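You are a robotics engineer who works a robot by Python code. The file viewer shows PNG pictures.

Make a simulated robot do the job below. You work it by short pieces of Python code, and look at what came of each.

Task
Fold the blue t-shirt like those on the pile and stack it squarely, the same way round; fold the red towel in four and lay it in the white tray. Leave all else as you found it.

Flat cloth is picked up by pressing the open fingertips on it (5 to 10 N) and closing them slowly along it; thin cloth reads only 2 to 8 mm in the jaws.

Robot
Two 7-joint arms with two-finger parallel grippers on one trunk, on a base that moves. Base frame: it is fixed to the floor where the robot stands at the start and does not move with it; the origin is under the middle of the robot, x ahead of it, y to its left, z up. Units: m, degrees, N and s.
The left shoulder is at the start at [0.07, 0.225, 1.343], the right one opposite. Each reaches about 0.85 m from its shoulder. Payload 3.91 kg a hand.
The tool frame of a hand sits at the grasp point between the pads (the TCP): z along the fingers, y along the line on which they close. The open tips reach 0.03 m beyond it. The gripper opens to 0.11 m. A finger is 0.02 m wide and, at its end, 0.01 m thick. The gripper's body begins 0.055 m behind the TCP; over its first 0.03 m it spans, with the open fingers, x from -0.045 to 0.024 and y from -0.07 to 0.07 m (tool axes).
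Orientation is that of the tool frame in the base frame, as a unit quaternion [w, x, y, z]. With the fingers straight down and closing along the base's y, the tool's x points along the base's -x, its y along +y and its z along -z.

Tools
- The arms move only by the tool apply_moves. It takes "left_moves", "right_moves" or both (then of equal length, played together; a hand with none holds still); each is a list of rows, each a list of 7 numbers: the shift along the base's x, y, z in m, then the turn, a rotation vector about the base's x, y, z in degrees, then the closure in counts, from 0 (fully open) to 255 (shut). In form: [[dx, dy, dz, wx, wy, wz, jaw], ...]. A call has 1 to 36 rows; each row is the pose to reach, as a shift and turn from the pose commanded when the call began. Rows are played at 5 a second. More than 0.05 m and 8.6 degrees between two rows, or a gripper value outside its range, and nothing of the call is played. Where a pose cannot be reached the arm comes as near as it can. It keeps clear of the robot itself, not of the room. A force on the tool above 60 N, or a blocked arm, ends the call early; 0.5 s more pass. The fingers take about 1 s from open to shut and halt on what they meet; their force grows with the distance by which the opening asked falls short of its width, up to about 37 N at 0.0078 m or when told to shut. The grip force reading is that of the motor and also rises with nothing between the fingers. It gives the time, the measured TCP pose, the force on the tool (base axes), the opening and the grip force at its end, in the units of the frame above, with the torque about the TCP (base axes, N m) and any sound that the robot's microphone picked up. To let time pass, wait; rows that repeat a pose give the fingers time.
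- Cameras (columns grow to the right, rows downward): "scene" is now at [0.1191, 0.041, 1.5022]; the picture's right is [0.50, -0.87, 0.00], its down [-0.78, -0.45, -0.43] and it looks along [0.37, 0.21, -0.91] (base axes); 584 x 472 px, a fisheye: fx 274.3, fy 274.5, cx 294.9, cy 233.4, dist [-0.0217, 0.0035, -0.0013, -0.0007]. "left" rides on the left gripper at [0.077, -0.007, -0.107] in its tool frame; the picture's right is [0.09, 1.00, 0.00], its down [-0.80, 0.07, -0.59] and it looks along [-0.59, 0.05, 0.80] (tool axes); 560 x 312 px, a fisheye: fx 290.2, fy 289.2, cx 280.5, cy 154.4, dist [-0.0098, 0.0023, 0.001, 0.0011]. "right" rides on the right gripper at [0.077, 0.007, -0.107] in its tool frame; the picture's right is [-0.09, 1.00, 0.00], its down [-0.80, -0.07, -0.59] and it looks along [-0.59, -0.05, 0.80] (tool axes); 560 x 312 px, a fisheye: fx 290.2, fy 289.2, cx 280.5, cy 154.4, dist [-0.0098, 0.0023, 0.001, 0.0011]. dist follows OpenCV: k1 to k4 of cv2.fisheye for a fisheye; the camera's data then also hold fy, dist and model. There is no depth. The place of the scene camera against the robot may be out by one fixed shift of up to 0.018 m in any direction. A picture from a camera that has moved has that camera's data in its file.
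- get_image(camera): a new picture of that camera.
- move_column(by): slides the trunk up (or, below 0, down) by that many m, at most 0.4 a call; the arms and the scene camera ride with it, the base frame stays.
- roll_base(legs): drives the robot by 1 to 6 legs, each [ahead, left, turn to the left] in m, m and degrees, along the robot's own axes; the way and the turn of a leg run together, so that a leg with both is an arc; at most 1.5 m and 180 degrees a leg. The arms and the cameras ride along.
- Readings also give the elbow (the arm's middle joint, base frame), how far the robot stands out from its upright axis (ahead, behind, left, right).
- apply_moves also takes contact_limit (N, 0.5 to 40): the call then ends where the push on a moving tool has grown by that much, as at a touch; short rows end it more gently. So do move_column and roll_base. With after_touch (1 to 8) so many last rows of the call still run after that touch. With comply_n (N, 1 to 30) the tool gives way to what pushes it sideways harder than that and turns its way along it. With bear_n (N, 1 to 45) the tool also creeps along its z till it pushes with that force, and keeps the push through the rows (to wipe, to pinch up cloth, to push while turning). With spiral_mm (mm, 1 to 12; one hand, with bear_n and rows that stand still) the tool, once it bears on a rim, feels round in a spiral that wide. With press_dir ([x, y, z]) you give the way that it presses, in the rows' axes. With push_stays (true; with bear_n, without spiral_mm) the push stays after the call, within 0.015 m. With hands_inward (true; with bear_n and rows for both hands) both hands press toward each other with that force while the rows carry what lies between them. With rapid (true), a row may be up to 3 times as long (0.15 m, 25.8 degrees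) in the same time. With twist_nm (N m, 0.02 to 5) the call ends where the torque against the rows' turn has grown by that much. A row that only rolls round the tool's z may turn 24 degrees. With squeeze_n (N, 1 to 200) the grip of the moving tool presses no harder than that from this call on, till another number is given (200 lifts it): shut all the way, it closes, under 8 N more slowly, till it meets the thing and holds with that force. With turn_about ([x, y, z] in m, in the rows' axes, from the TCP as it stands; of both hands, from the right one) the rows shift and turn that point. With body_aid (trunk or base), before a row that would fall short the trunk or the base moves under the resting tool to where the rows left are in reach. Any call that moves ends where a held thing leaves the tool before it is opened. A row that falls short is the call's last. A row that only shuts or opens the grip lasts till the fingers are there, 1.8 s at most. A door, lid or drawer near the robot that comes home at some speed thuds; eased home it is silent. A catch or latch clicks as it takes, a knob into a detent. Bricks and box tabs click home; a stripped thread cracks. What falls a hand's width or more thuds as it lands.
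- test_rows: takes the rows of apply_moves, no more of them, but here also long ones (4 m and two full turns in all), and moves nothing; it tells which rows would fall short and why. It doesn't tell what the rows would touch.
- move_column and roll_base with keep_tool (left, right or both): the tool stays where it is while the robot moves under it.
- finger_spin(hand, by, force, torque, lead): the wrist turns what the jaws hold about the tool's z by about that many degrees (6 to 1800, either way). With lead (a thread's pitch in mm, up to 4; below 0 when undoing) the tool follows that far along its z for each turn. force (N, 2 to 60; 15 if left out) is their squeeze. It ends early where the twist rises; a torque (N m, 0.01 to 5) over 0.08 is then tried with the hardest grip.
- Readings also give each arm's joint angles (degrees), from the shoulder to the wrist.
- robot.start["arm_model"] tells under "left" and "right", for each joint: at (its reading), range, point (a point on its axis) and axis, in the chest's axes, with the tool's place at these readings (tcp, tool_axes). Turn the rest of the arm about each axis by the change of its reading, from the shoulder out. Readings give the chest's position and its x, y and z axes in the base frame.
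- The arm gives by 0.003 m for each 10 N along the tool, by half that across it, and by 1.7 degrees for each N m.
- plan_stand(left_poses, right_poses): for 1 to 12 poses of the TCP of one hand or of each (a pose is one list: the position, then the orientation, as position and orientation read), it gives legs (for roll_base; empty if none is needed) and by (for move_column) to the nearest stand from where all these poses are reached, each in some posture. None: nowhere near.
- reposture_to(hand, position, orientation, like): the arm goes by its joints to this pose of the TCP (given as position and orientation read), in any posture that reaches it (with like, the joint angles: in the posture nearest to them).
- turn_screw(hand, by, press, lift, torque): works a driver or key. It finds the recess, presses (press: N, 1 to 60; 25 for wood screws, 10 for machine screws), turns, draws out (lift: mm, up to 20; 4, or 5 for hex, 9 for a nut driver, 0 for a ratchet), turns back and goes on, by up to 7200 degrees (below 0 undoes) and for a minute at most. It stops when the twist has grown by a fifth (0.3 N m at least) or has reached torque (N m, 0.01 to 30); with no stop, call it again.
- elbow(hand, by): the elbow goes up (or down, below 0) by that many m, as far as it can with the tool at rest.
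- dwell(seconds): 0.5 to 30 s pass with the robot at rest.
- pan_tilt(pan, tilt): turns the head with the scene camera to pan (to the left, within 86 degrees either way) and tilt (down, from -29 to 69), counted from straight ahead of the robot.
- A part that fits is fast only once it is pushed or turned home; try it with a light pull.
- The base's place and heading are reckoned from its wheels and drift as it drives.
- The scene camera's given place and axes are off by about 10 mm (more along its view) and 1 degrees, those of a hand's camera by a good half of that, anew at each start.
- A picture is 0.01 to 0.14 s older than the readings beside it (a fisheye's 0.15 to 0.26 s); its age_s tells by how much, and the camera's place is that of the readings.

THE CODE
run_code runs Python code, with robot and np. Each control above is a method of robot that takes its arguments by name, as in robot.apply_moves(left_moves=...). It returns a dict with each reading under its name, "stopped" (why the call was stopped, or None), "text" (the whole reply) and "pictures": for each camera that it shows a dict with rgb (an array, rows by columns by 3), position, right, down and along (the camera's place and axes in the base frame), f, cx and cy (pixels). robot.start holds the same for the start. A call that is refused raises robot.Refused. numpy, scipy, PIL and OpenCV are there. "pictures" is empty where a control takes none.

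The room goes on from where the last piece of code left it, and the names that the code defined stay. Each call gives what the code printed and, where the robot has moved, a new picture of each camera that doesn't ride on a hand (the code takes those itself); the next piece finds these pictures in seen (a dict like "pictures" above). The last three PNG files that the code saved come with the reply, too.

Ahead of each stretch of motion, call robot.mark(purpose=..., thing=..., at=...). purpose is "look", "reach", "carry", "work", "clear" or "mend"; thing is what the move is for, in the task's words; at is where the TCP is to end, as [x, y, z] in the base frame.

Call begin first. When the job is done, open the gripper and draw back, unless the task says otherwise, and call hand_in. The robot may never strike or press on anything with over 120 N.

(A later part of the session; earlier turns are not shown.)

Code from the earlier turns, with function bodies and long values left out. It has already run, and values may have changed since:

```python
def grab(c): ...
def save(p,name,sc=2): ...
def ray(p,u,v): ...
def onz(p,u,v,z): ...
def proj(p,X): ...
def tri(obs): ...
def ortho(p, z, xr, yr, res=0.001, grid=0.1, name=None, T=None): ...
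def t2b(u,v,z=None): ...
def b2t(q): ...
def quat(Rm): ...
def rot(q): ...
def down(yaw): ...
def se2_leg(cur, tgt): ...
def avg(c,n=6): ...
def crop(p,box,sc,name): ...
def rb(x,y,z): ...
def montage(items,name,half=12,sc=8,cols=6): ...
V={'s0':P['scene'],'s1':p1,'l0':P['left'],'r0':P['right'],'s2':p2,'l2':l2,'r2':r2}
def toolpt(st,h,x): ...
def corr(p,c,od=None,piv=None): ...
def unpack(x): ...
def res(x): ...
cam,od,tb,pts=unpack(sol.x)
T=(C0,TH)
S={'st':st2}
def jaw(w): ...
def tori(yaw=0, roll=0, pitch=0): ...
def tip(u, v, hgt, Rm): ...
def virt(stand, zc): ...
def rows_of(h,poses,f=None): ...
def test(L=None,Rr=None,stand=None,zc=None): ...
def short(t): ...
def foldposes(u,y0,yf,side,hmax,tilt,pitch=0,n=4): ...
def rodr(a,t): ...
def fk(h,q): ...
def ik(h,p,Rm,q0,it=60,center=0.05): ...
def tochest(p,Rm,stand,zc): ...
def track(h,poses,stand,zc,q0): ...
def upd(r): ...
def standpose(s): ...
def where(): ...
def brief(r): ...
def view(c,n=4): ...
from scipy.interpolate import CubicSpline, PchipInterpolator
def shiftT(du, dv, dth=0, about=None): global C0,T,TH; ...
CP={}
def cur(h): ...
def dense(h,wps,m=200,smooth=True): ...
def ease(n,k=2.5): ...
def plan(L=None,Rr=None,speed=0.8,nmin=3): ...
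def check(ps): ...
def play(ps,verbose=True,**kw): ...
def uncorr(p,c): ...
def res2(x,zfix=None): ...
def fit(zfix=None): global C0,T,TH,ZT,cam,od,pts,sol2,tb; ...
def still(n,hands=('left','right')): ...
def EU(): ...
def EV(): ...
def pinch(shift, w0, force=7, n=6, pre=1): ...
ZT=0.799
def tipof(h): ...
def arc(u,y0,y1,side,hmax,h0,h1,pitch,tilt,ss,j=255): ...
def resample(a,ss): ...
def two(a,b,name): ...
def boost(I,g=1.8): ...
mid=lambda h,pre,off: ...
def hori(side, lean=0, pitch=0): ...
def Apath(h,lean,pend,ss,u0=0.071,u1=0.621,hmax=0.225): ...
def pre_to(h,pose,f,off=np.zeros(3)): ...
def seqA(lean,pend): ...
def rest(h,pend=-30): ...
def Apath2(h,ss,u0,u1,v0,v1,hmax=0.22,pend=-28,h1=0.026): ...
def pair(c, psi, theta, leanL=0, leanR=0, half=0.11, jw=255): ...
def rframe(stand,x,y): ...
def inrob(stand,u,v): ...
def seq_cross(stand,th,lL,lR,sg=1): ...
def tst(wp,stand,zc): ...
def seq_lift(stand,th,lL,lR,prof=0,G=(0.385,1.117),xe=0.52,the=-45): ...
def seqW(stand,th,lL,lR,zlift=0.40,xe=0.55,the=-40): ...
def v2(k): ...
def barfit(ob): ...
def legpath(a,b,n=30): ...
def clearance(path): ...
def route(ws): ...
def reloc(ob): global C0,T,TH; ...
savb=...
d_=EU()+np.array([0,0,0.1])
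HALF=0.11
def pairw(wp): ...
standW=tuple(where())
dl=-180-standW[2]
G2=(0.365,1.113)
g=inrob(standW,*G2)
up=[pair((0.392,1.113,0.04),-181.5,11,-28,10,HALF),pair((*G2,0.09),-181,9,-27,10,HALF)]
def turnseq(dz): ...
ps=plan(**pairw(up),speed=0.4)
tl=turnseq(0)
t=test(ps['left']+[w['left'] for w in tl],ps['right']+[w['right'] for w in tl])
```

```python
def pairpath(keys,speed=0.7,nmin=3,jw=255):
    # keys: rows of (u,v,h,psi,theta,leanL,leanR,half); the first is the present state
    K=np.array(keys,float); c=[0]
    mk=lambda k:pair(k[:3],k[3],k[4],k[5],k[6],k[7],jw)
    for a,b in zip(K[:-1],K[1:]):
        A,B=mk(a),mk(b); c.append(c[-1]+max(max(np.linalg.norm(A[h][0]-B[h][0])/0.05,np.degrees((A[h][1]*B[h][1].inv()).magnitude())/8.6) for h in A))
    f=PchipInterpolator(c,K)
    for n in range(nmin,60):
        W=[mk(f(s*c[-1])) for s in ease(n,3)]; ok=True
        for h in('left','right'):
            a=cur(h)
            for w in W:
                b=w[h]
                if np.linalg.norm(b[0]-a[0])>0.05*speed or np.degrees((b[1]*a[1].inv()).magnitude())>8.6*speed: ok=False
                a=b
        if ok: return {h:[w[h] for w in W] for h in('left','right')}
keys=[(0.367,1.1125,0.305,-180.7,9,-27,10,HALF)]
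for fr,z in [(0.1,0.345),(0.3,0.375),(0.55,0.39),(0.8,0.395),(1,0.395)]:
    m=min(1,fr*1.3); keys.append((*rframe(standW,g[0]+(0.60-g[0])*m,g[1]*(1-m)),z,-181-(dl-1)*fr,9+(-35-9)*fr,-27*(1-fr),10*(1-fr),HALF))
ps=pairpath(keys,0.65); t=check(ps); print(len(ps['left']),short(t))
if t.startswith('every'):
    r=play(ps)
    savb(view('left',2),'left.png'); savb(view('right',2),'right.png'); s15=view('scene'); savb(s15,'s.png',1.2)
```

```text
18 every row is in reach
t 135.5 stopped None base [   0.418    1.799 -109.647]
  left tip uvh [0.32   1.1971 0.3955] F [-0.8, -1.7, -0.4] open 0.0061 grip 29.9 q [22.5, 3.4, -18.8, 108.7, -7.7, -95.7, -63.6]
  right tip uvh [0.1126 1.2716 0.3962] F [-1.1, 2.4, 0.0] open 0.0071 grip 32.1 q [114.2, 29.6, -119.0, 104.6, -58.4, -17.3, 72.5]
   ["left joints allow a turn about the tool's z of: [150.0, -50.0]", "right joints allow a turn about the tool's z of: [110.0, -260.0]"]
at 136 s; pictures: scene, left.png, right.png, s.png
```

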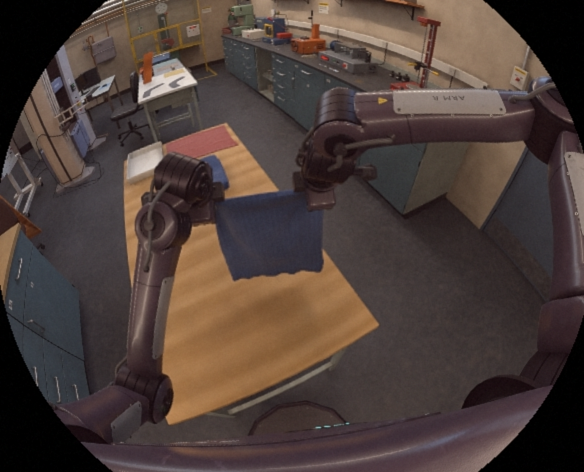

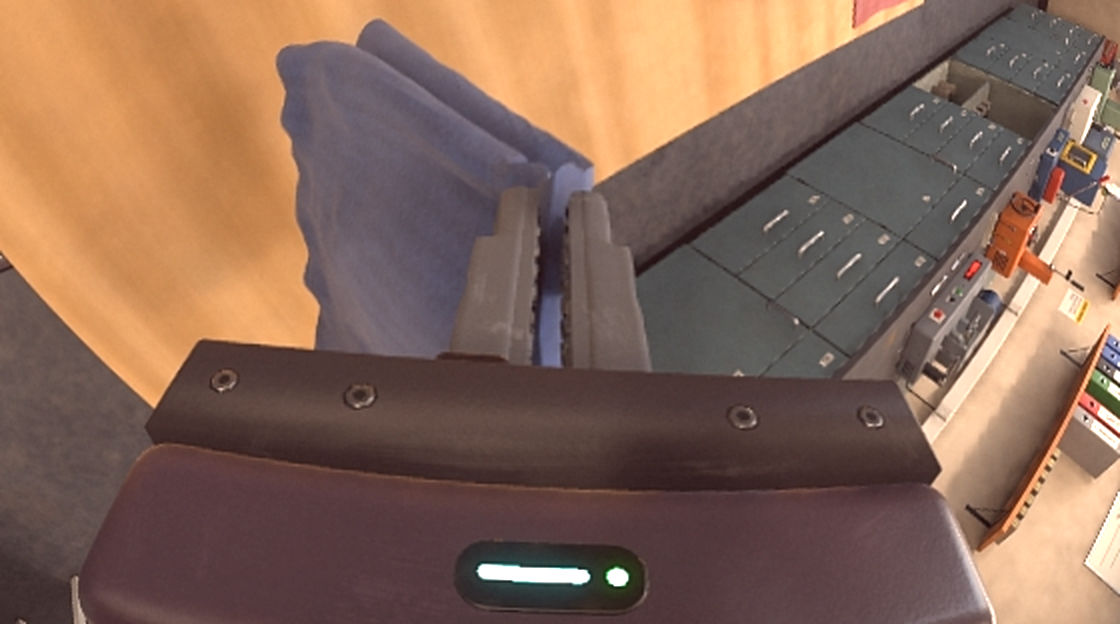

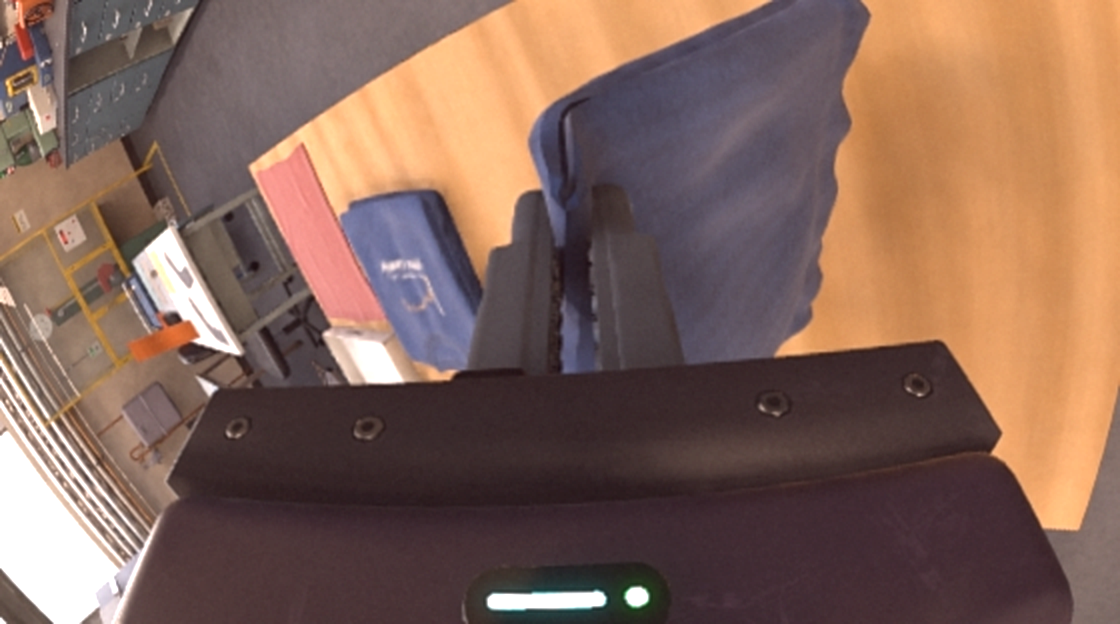

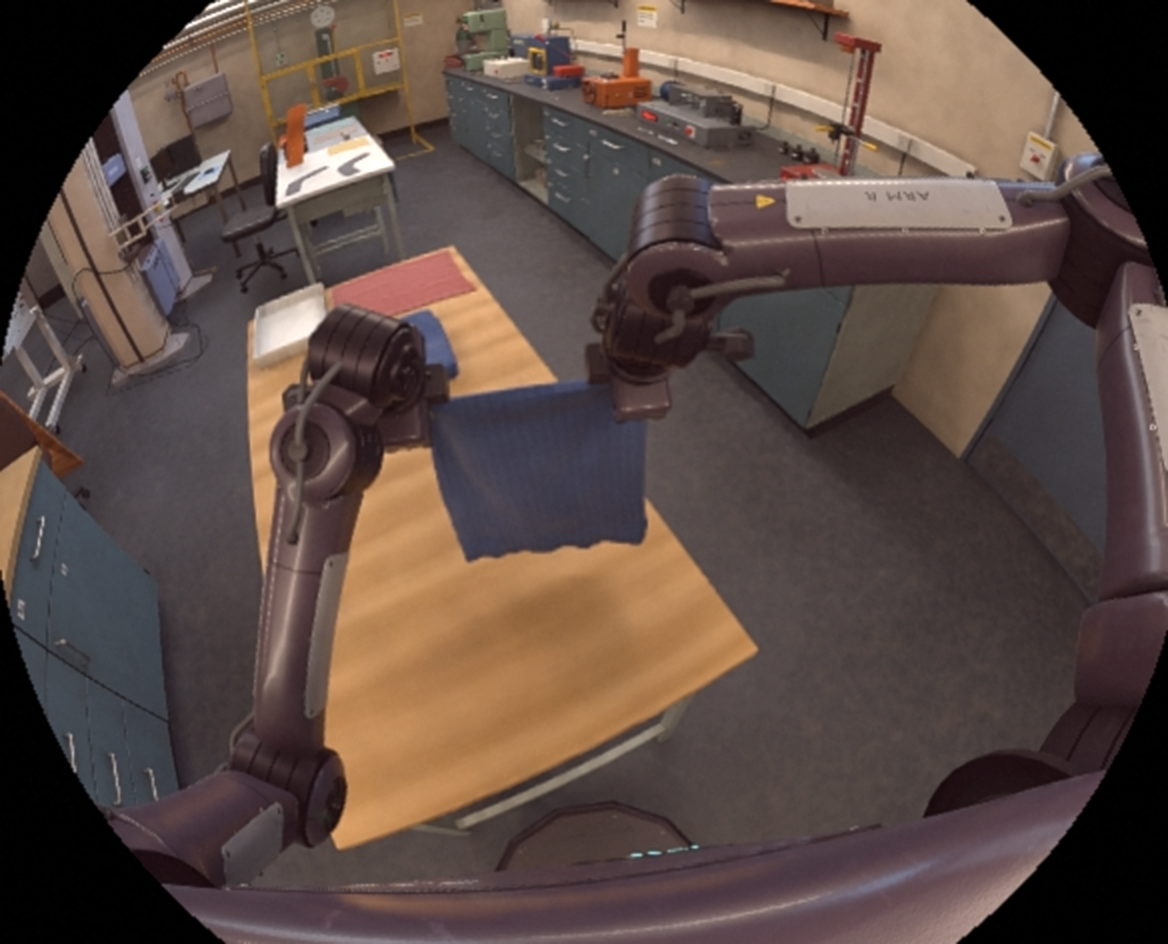

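```python
def onplane(p,u,v,o,n):
    d=ray(p,u,v); return p['position']+d*((o-p['position'])@n)/(d@n)
hdg=np.radians(S['st']['robot x, y, heading'][2]); nx=np.array([np.cos(hdg),np.sin(hdg),0]); ny=np.array([-nx[1],nx[0],0])
tl_=cur('left')[0]+cur('left')[1].apply([0,0,0.03]); tr_=cur('right')[0]+cur('right')[1].apply([0,0,0.03]); mid_=(tl_+tr_)/2
l15=view('left',2)
for nm,o in {'hemL':[(s15,468/2,561/2),(l15,278/2,52/2)]}.items():
    X,e=tri(o); print(nm,np.round([(X-mid_)@nx,(X-mid_)@ny,X[2]-mid_[2]],3),e)
for uv in [(468,561),(560,548),(643,542)]:
    X=onplane(s15,uv[0]/2,uv[1]/2,mid_,nx); print(np.round([(X-mid_)@ny,X[2]-mid_[2]],3))
X=onplane(l15,375/2,20/2,mid_+ny*0.13,ny); print('shoulder L',np.round([(X-mid_)@nx,X[2]-mid_[2]],3))
PV=0.532
def laykeys(u0,h0):
    return [(u0,PV,h0,0,-35,0,0,HALF),(0.50,PV,0.392,0,-35,0,0,HALF),(0.565,PV,0.365,0,-35,0,0,HALF),(0.52,PV,0.33,0,-35,0,0,HALF),(0.43,PV,0.265,0,-35,0,0,HALF),(0.32,PV,0.165,0,-38,0,0,HALF),(0.24,PV,0.095,0,-42,0,0,HALF),(0.19,PV,0.065,0,-45,0,0,HALF),(0.13,PV,0.13,0,-35,0,0,HALF)]
for d in (0.15,0.19,0.23):
    wp=[pair(k[:3],*k[3:]) for k in laykeys(0.6-d,0.395)]
    print(d,tst(wp,(-d,PV,0),1.44))
```

```text
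hemL [-0.028  0.117 -0.275] [array([ 1. , -1.2]), array([-2.7, -2.2])]
[ 0.13  -0.328]
[-0.018 -0.322]
[-0.151 -0.339]
shoulder L [ 0.033 -0.244]
0.15 every row is in reach
0.19 every row is in reach
0.23 every row is in reach
at 136 s; pictures: scene
```

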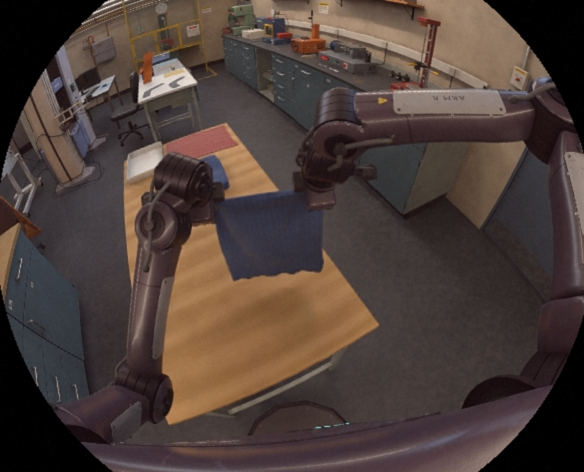

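```python
legs=route([(0.0,1.89,-85),(-0.39,1.42,-22),(-0.18,PV,0)])
r=upd(robot.roll_base(legs=legs)); CP.clear(); brief(r)
s16=view('scene',6); l16=view('left'); r16=view('right')
savb(s16,'s.png',1.2); boost(ortho(s16,ZT+0.0,(-0.1,0.85),(-0.1,1.65),0.0014,grid=0.05,T=T),1.3).save('o1.png'); savb(l16,'left.png')
```

```text
[-0.037 -0.429 24.647] clear 0.34
[ 0.153 -0.624 63.   ] clear 0.396
[ 0.378 -0.837 22.   ] clear 0.445
t 147.2 stopped None base [-0.146  0.561  0.453]
  left tip uvh [0.4541 0.6736 0.3965] F [1.5, -0.1, -0.4] open 0.0061 grip 30.1 q [22.3, 3.5, -18.9, 109.0, -7.5, -95.5, -63.3]
  right tip uvh [0.4551 0.4536 0.3971] F [-1.9, 0.1, -0.1] open 0.007 grip 31.4 q [114.2, 29.7, -119.0, 104.7, -58.4, -17.4, 72.5]
   ['cut short: leg 2']
at 148 s; pictures: scene, s.png, o1.png, left.png
```

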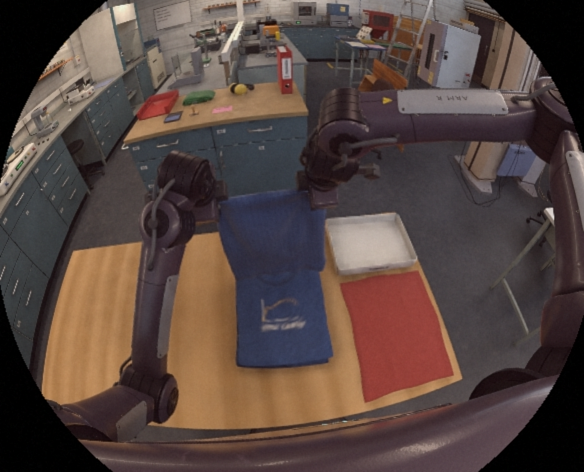

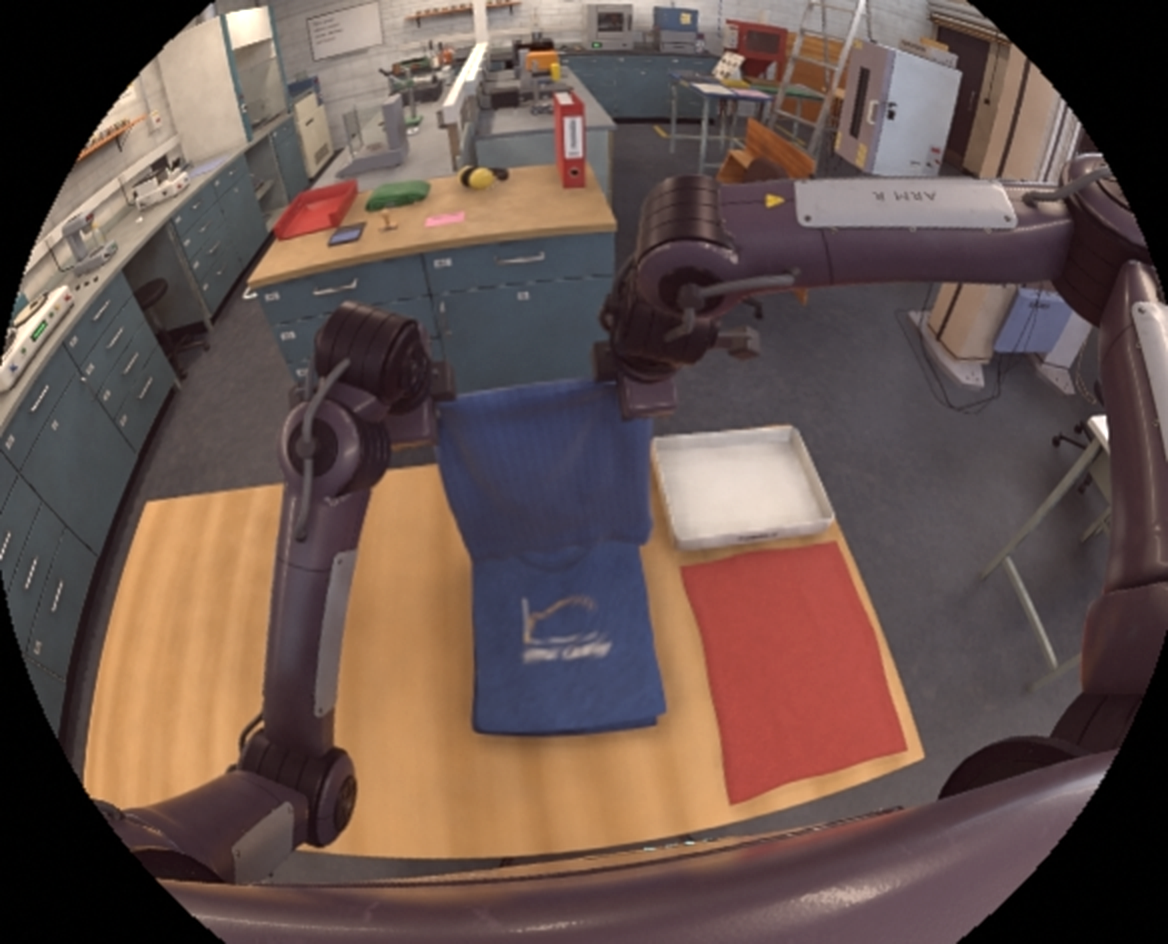

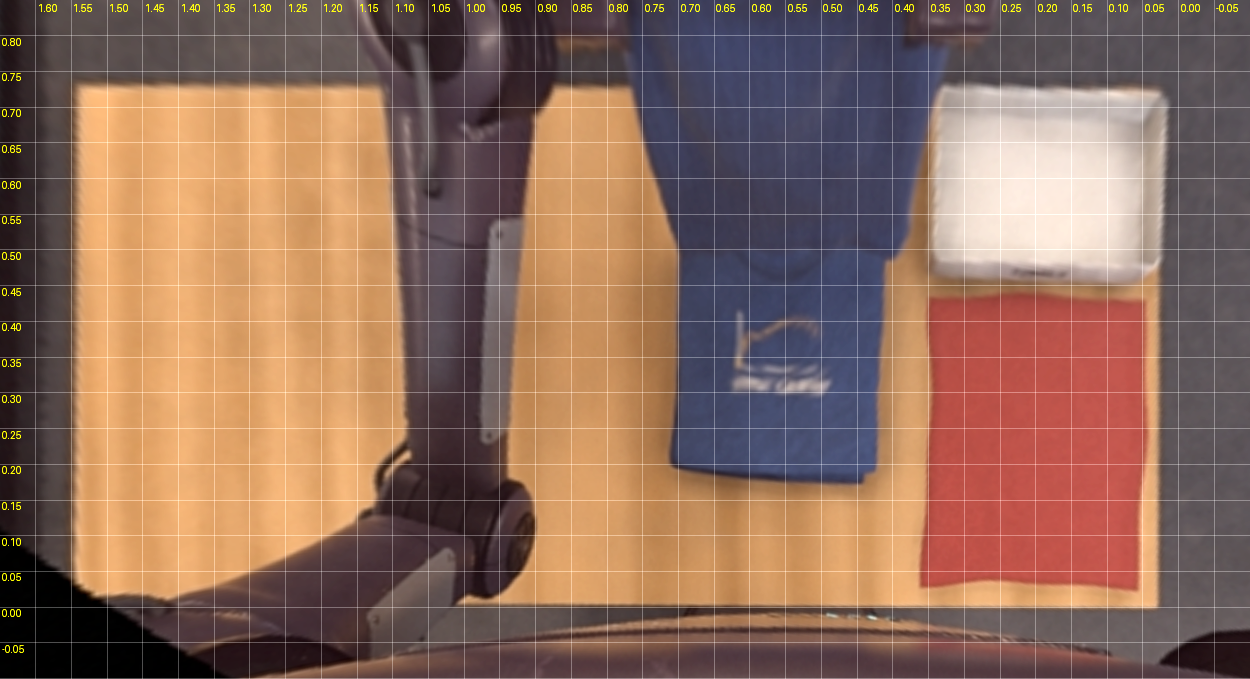

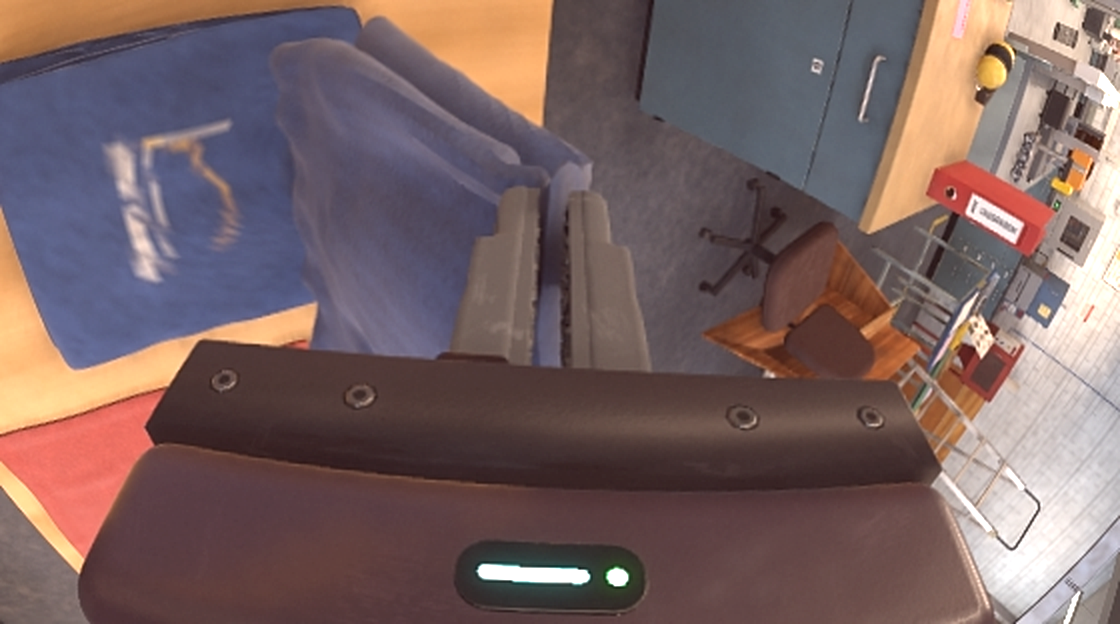

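```python
montage([('TNR',s16,462,379),('TFL',s16,73,250.3)],'m.png')
reloc([('TNR',s16,462,379),('TFL',s16,73,250.3)])
brief(S['st'])
a=ortho(s16,ZT+0.034,(0.12,0.6),(0.35,0.72),0.0007,grid=0.02,T=T); b=ortho(l16,ZT+0.034,(0.12,0.6),(0.35,0.72),0.0007,grid=0.02,T=T)
two(boost(a,1.4),boost(b,1.4),'o1.png')
ortho(r16,ZT+0.034,(0.12,0.6),(0.35,0.72),0.0007,grid=0.02,T=T).save('o2.png')
```

```text
reloc [-0.0123  0.0274 -0.6829] [ 0.2  0.  -0.3 -0.2]
t 147.2 stopped None base [-0.149  0.529  1.136]
  left tip uvh [0.4494 0.6491 0.3965] F [1.5, -0.1, -0.4] open 0.0061 grip 30.1 q [22.3, 3.5, -18.9, 109.0, -7.5, -95.5, -63.3]
  right tip uvh [0.453  0.4291 0.3971] F [-1.9, 0.1, -0.1] open 0.007 grip 31.4 q [114.2, 29.7, -119.0, 104.7, -58.4, -17.4, 72.5]
   ['cut short: leg 2']
at 148 s; pictures: m.png, o1.png, o2.png
```

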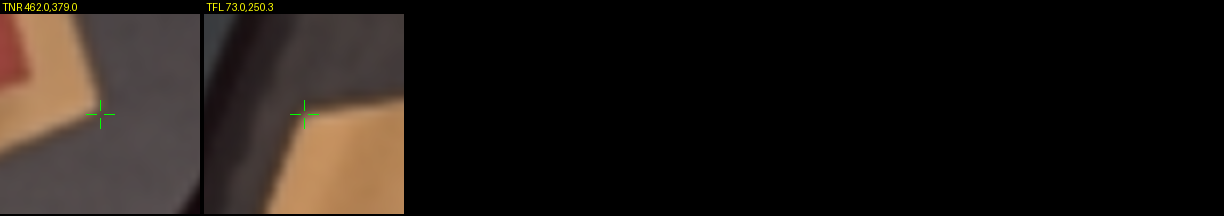

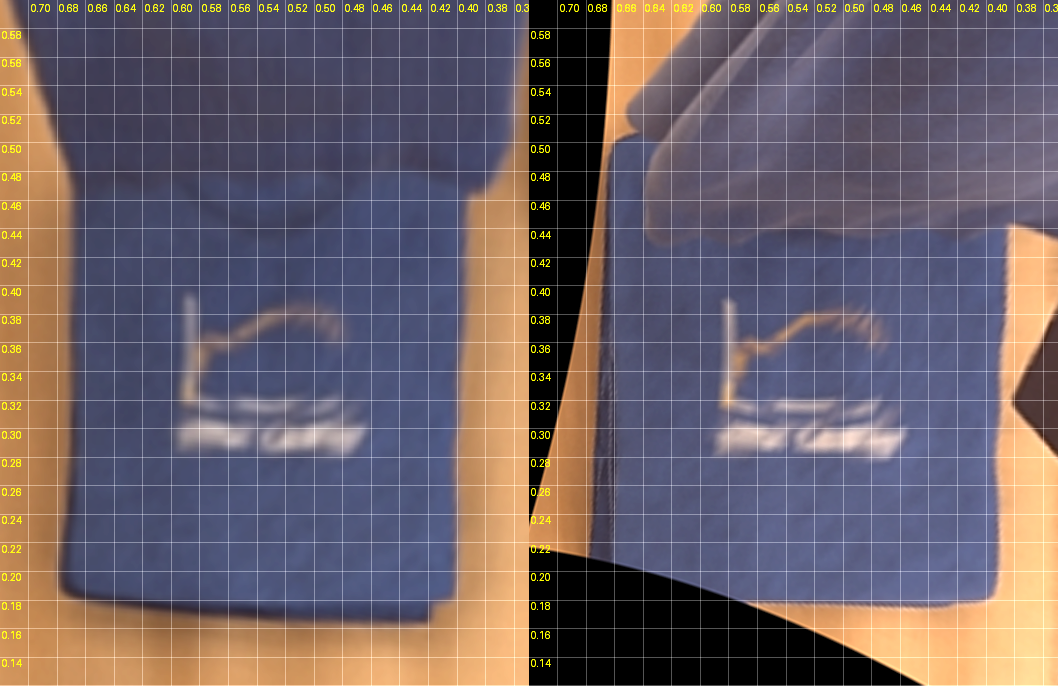

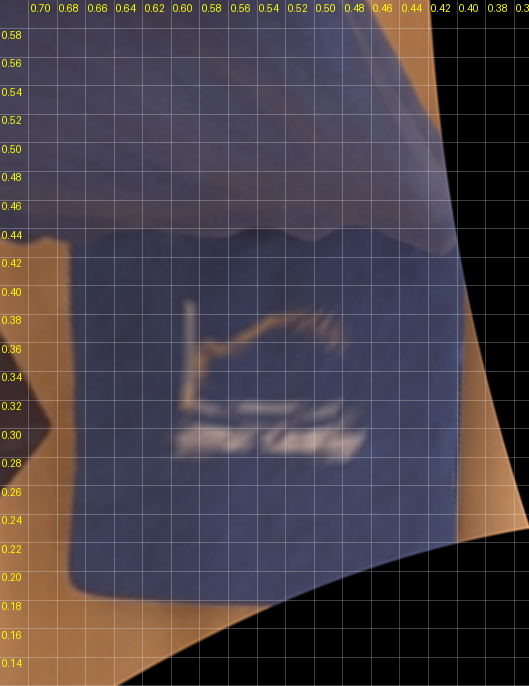

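```python
PVh=0.538
keys=[(0.451,0.539,0.397,0.95,-35,0,0,HALF),(0.53,PVh,0.393,0,-35,0,0,HALF),(0.563,PVh,0.375,-0.5,-35,0,0,HALF),(0.558,PVh,0.348,-0.5,-35,0,0,HALF),(0.515,PVh,0.315,-0.5,-35,0,0,HALF),(0.44,PVh,0.268,-0.5,-36,0,0,HALF),(0.335,PVh,0.17,-0.5,-40,0,0,HALF),(0.255,PVh,0.088,-0.5,-45,0,0,HALF)]
ps=pairpath(keys,0.45); t=check(ps); print(len(ps['left']),short(t))
if t.startswith('every') and len(ps['left'])<=36:
    robot.mark(purpose="carry",thing="folded blue t-shirt, onto the pile",at=[float(x) for x in pair((0.213,PVh,0.053),0,-45)['left'][0]])
    r=play(ps)
    s17=view('scene',6); l17=view('left'); r17=view('right'); savb(l17,'left.png'); savb(r17,'right.png')
    boost(ortho(s17,ZT+0.05,(0.12,0.62),(0.33,0.74),0.0006,grid=0.02,T=T),1.4).save('o1.png')
```

```text
30 every row is in reach
t 155.5 stopped None base [-0.149  0.529  1.136]
  left tip uvh [0.2568 0.6476 0.0879] F [1.8, 0.5, 1.4] open 0.006 grip 29.4 q [-3.7, 32.5, -63.9, 99.2, 42.2, -40.4, -57.8]
  right tip uvh [0.2548 0.4278 0.0874] F [1.1, -0.5, -0.9] open 0.007 grip 31.4 q [70.8, 16.8, -146.6, 101.7, -6.7, -71.6, 60.4]
   ["left joints allow a turn about the tool's z of: [210.0, -170.0]", "right joints allow a turn about the tool's z of: [270.0, -240.0]"]
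at 156 s; pictures: scene, left.png, right.png, o1.png
```

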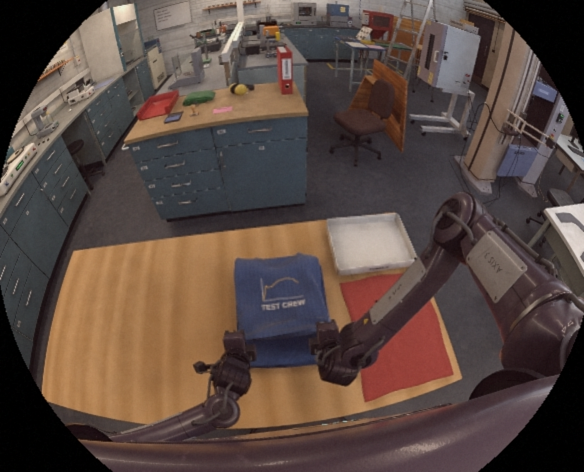

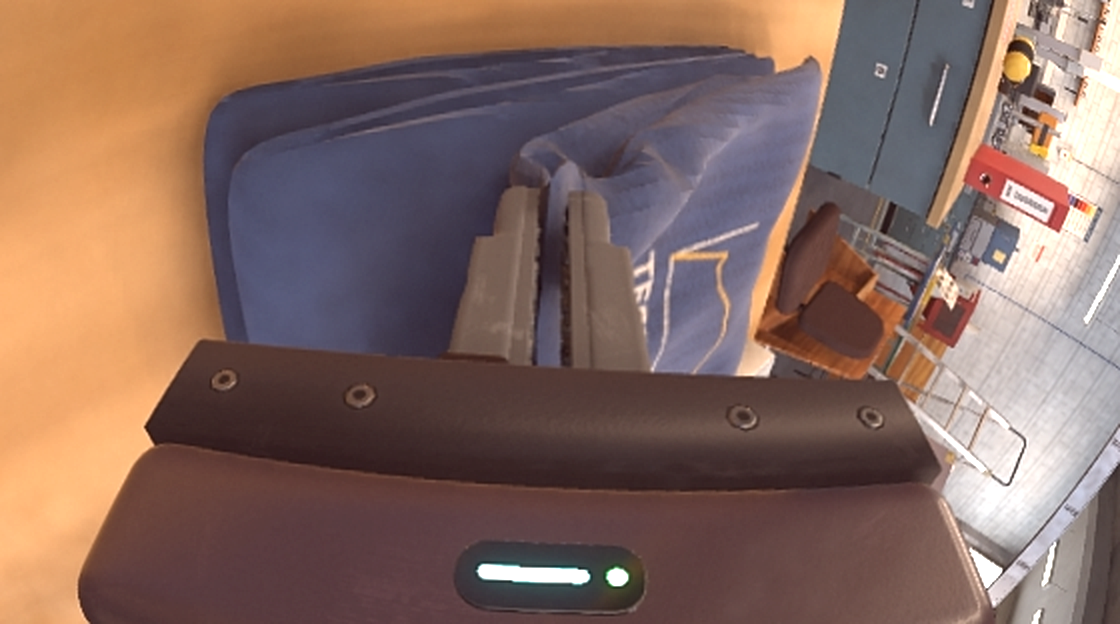

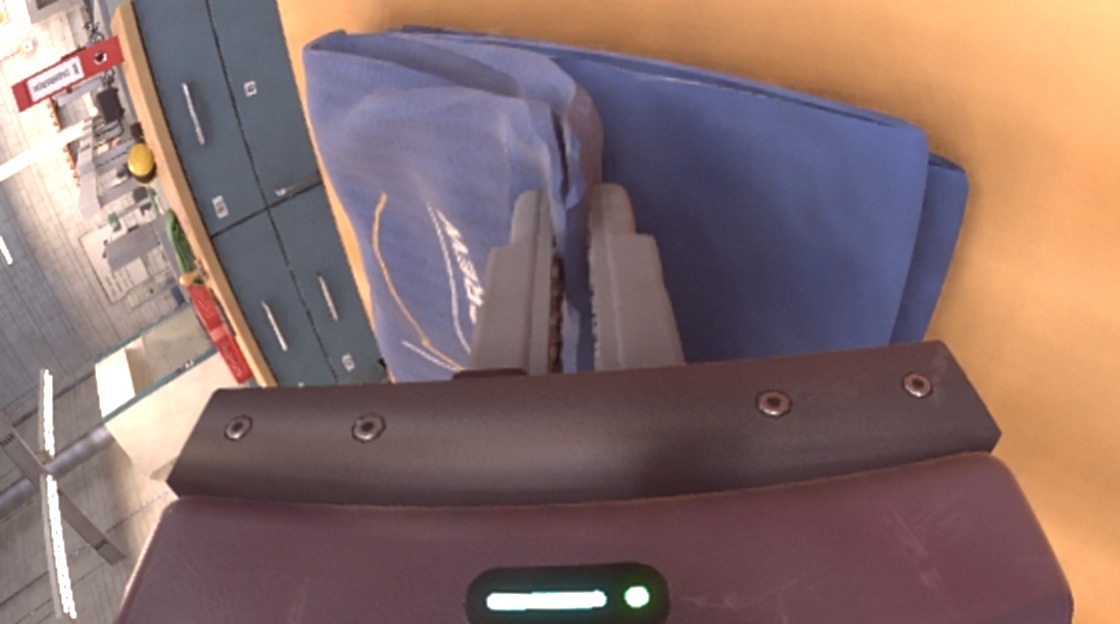

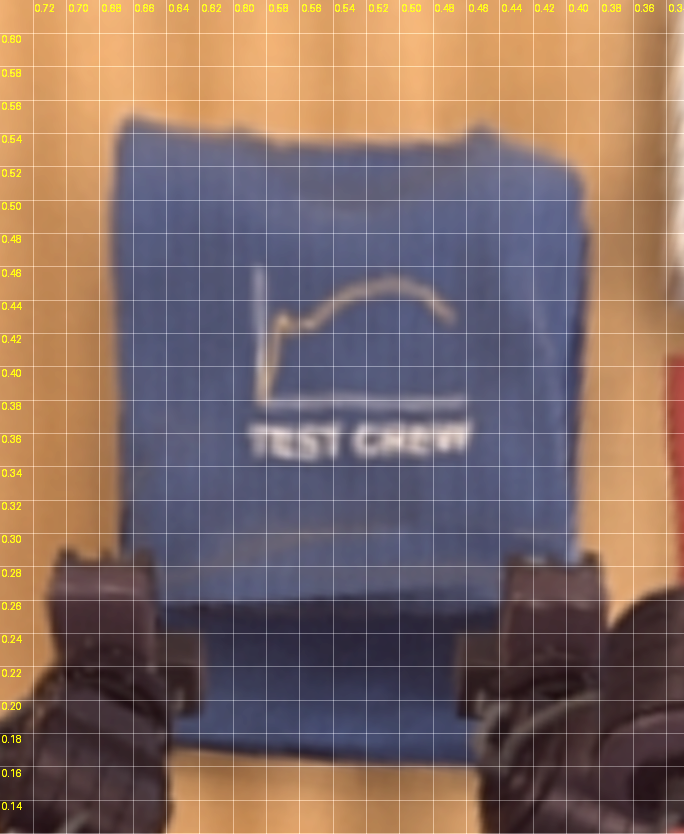

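```python
keys=[(0.255,PVh,0.088,-0.5,-45,0,0,HALF),(0.225,PVh,0.074,-0.5,-47,0,0,HALF),(0.206,PVh,0.060,-0.5,-48,0,0,HALF)]
ps=pairpath(keys,0.25); t=check(ps); print(len(ps['left']),short(t))
if t.startswith('every'):
    r=play(ps)
    s17=view('scene',6); l17=view('left'); r17=view('right'); savb(l17,'left.png'); savb(r17,'right.png')
    a=ortho(s17,ZT+0.06,(0.12,0.62),(0.33,0.74),0.0007,grid=0.02,T=T); b=ortho(s16,ZT+0.036,(0.12,0.62),(0.33,0.74),0.0007,grid=0.02,T=T)
    two(boost(a,1.4),boost(b,1.4),'o1.png')
```

```text
8 every row is in reach
t 157.4 stopped None base [-0.149  0.529  1.136]
  left tip uvh [0.2088 0.6477 0.0599] F [2.0, 1.0, 0.2] open 0.0061 grip 29.9 q [-8.0, 31.6, -68.6, 94.3, 49.9, -30.6, -57.7]
  right tip uvh [0.2056 0.4273 0.0595] F [1.8, -1.1, 0.4] open 0.0071 grip 31.7 q [49.5, 20.0, -147.3, 92.3, 58.8, -72.3, -1.2]
   ["left joints allow a turn about the tool's z of: [170.0, -220.0]", "right joints allow a turn about the tool's z of: [270.0, -170.0]"]
at 158 s; pictures: scene, left.png, right.png, o1.png
```

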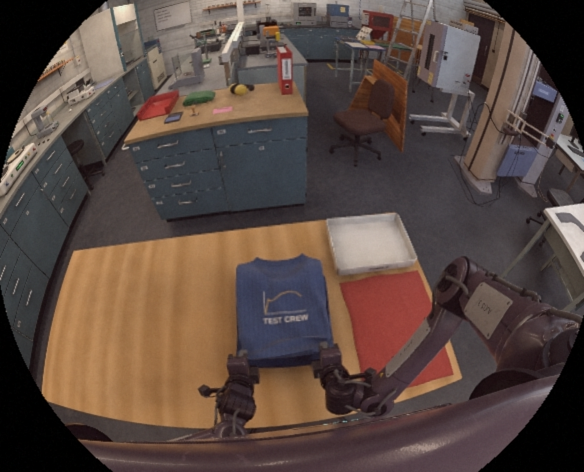

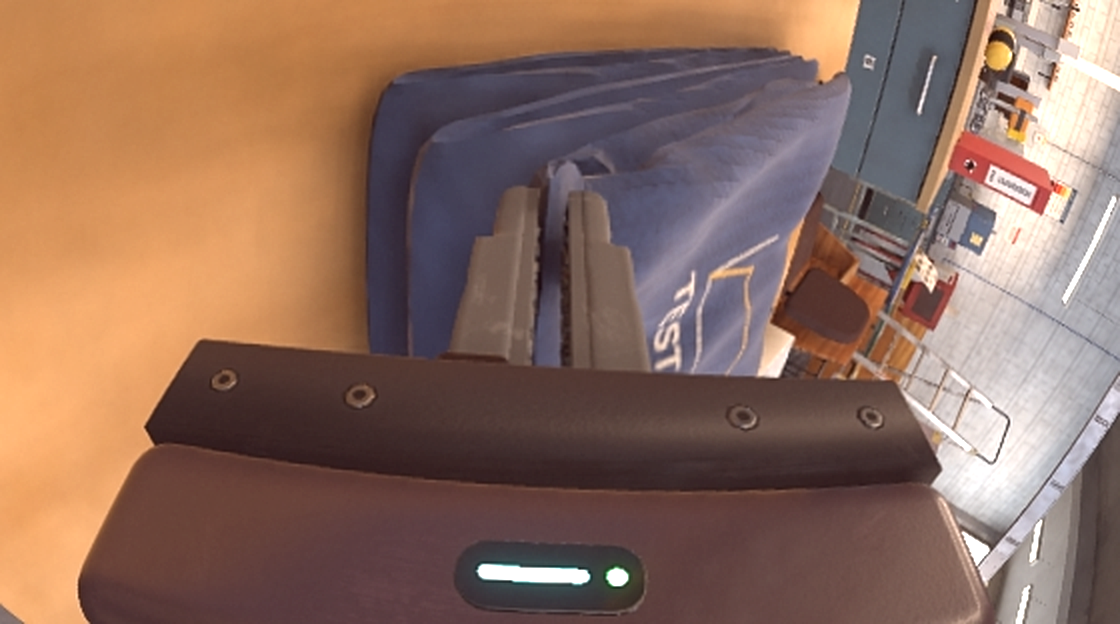

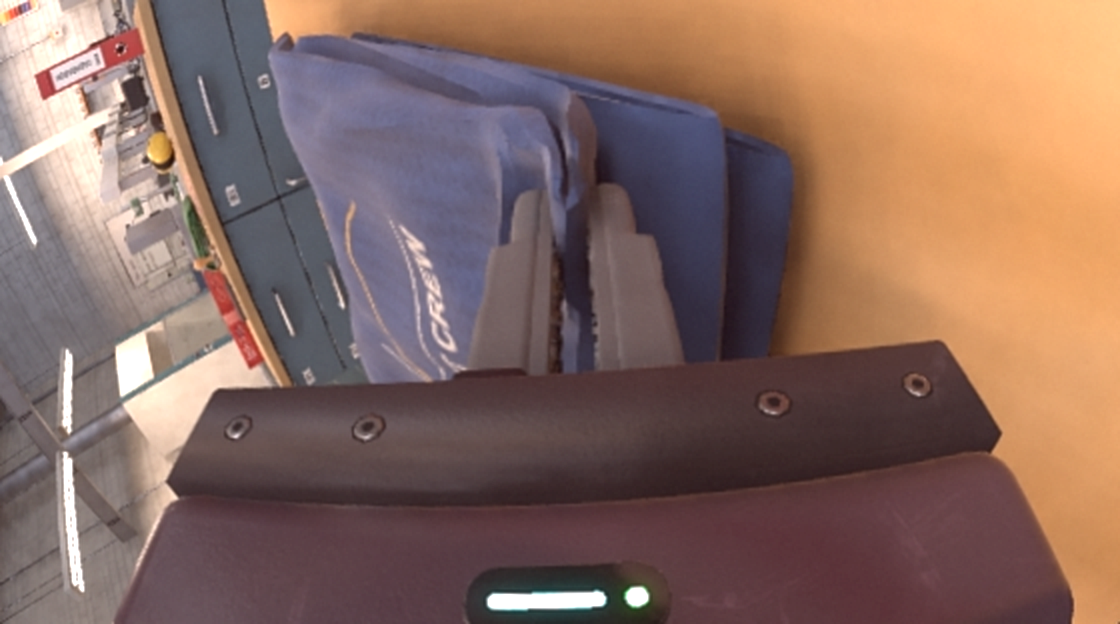

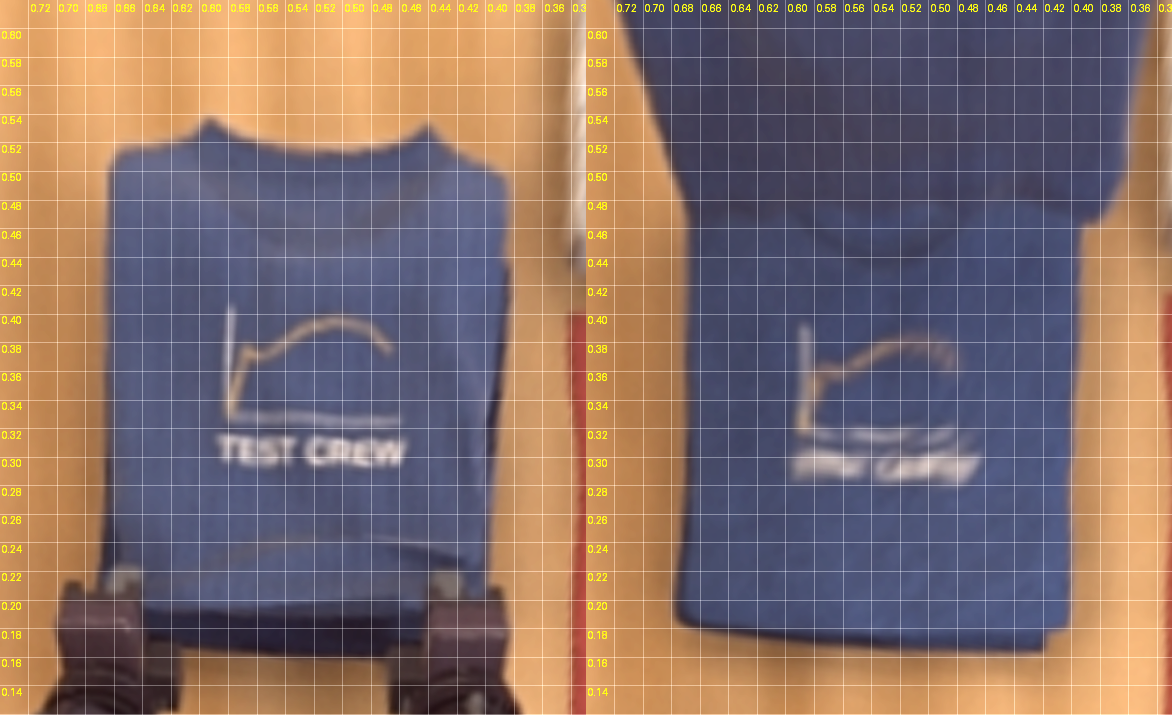

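```python
keys=[(0.206,PVh,0.060,-0.5,-48,0,0,HALF),(0.197,0.541,0.055,-0.5,-48,0,0,HALF)]
ps=pairpath(keys,0.15); r=play(ps)
robot.mark(purpose="clear",thing="folded blue t-shirt on the pile",at=[float(x) for x in pair((0.11,0.541,0.10),0,-40)['left'][0]])
seq=[(0.200,0.058,0.018,-48),(0.204,0.063,0.032,-48),(0.206,0.066,0.038,-48),(0.203,0.066,0.038,-48),(0.192,0.066,0.038,-48),(0.176,0.066,0.038,-48),(0.158,0.068,0.038,-47),(0.138,0.075,0.038,-44),(0.122,0.087,0.038,-40),(0.115,0.095,0.038,-37)]
W=[pair((u,0.541,z),-0.5,th,0,0,HALF,jaw(w)) for u,z,w,th in seq]
ps={h:[w[h] for w in W] for h in('left','right')}
t=check(ps); print(short(t))
if t.startswith('every'):
    r=play(ps)
    s18=view('scene',6); l18=view('left'); r18=view('right'); savb(l18,'left.png'); savb(r18,'right.png')
    a=ortho(s18,ZT+0.06,(0.12,0.62),(0.33,0.74),0.0007,grid=0.02,T=T); b=ortho(s16,ZT+0.036,(0.12,0.62),(0.33,0.74),0.0007,grid=0.02,T=T)
    two(boost(a,1.4),boost(b,1.4),'o1.png')
```

```text
t 158.6 stopped None base [-0.149  0.529  1.136]
  left tip uvh [0.2    0.6499 0.0557] F [3.0, 0.3, 3.4] open 0.0061 grip 30.1 q [-8.9, 32.0, -69.1, 94.1, 50.7, -29.4, -57.5]
  right tip uvh [0.1972 0.4303 0.0553] F [2.0, -1.9, 1.8] open 0.0071 grip 32.1 q [45.5, 20.3, -145.0, 90.5, 64.5, -70.9, -8.2]
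   ["left joints allow a turn about the tool's z of: [160.0, -230.0]", "right joints allow a turn about the tool's z of: [270.0, -170.0]"]
every row is in reach
t 161.7 stopped None base [-0.149  0.529  1.136]
  left tip uvh [0.1174 0.6502 0.094 ] F [1.0, 1.4, 0.0] open 0.0381 grip 0.0 q [-16.3, 38.3, -71.4, 111.4, 57.4, -40.8, -66.5]
  right tip uvh [0.1151 0.4307 0.0947] F [-0.5, -1.5, 0.5] open 0.0381 grip 0.1 q [28.9, 31.6, -127.6, 106.5, 82.0, -64.6, -44.5]
   ["left joints allow a turn about the tool's z of: [150.0, -280.0]", "right joints allow a turn about the tool's z of: [270.0, -140.0]"]
at 162 s; pictures: scene, left.png, right.png, o1.png
```

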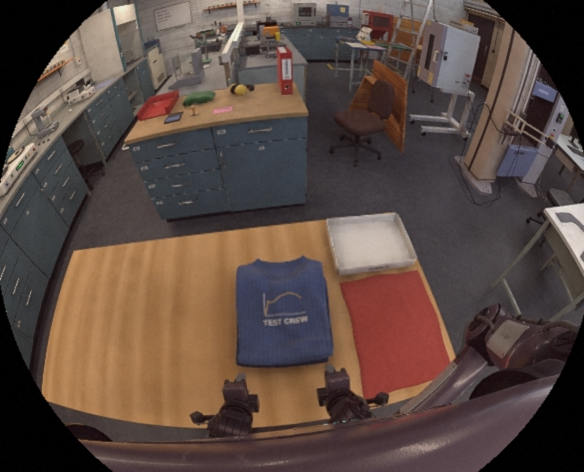

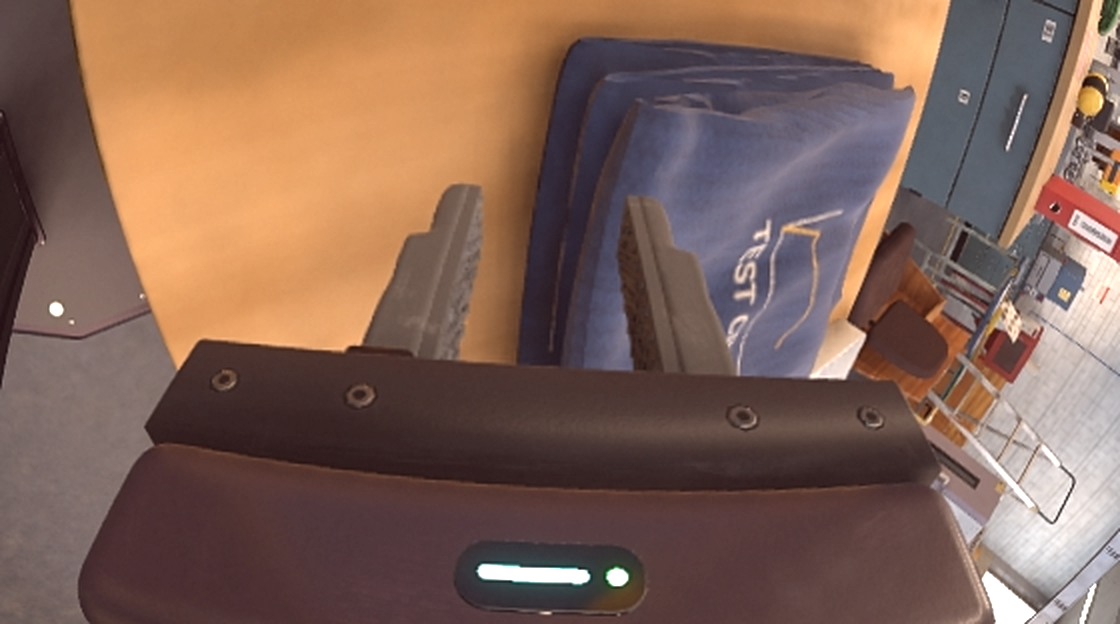

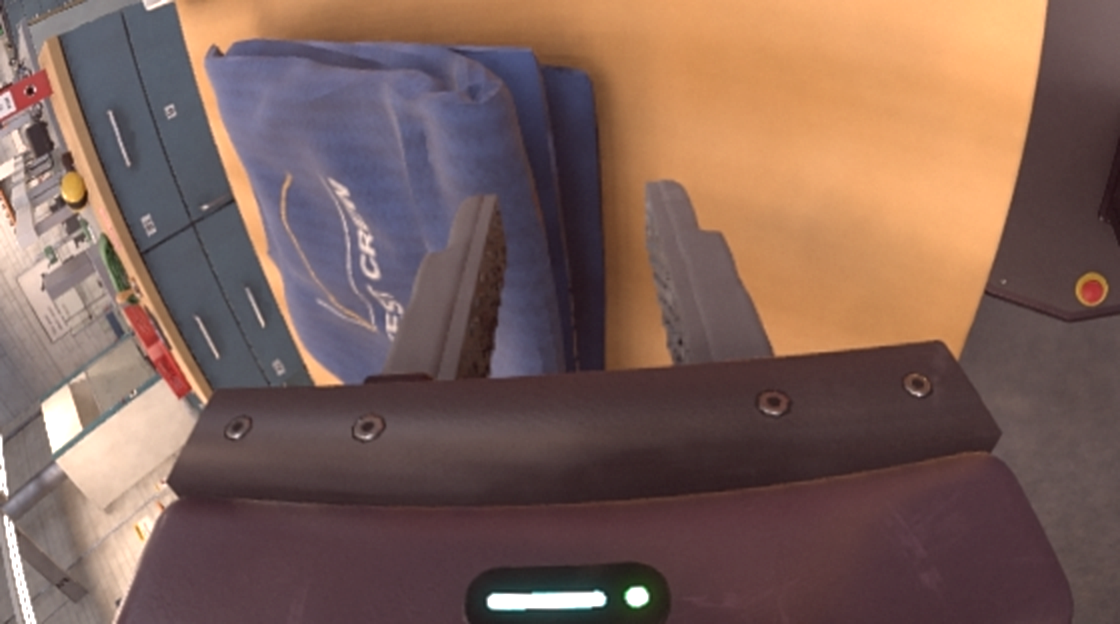

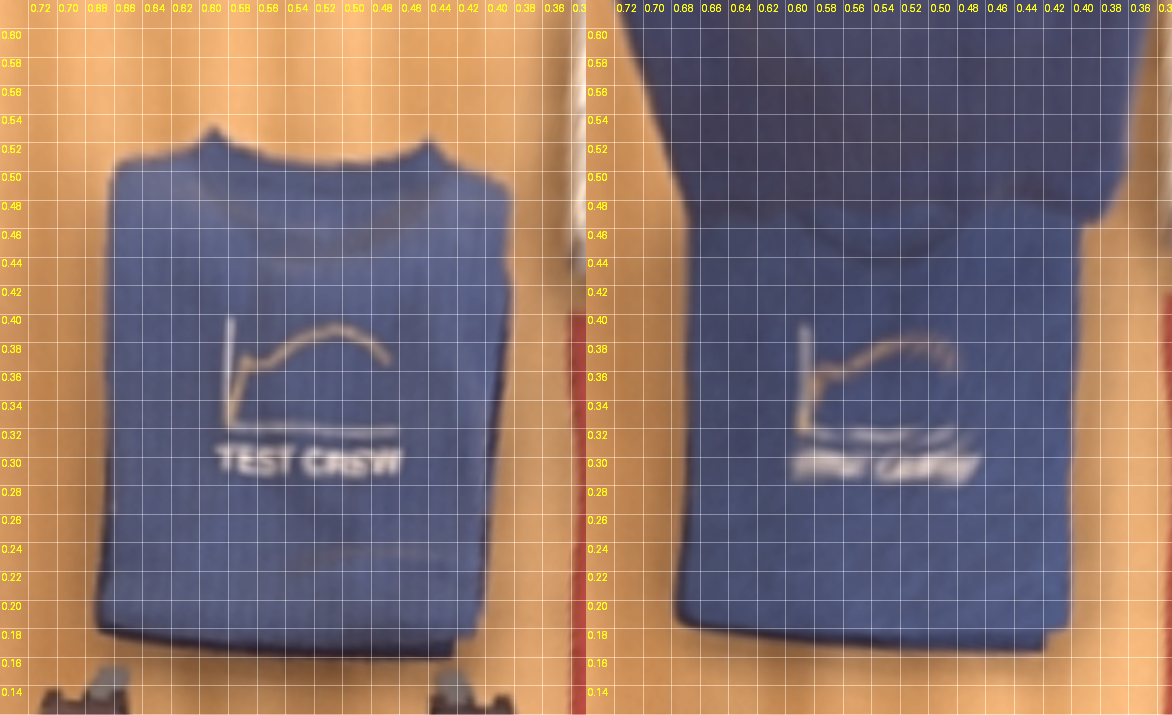

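```python
a=ortho(s18,ZT+0.002,(-0.03,0.78),(-0.06,0.42),0.0008,grid=0.05,T=T); b=ortho(s18,ZT+0.045,(-0.03,0.78),(-0.06,0.42),0.0008,grid=0.05,T=T)
two(boost(a,1.15),boost(b,1.15),'o1.png')
print('other table',[np.round(b2t(onz(s16,u/2,v/2,0)),2) for u,v in [(985,577),(1030,690),(975,385)]])
crop(s18,(315,200,435,290),9,'c.png')
# tray rim from two stands
s0c=corr(V['s0'],cam['scene'],od,(0,0))
ob=ortho(s0c,ZT+0.045,(0.38,0.78),(-0.06,0.42),0.0008,grid=0.05,T=(tb[:2],tb[2])); ob.save('o2.png')
```

```text
other table [array([ 0.55, -1.09]), array([ 0.05, -1.08]), array([ 1.6 , -1.79])]
at 162 s; pictures: o1.png, c.png, o2.png
```

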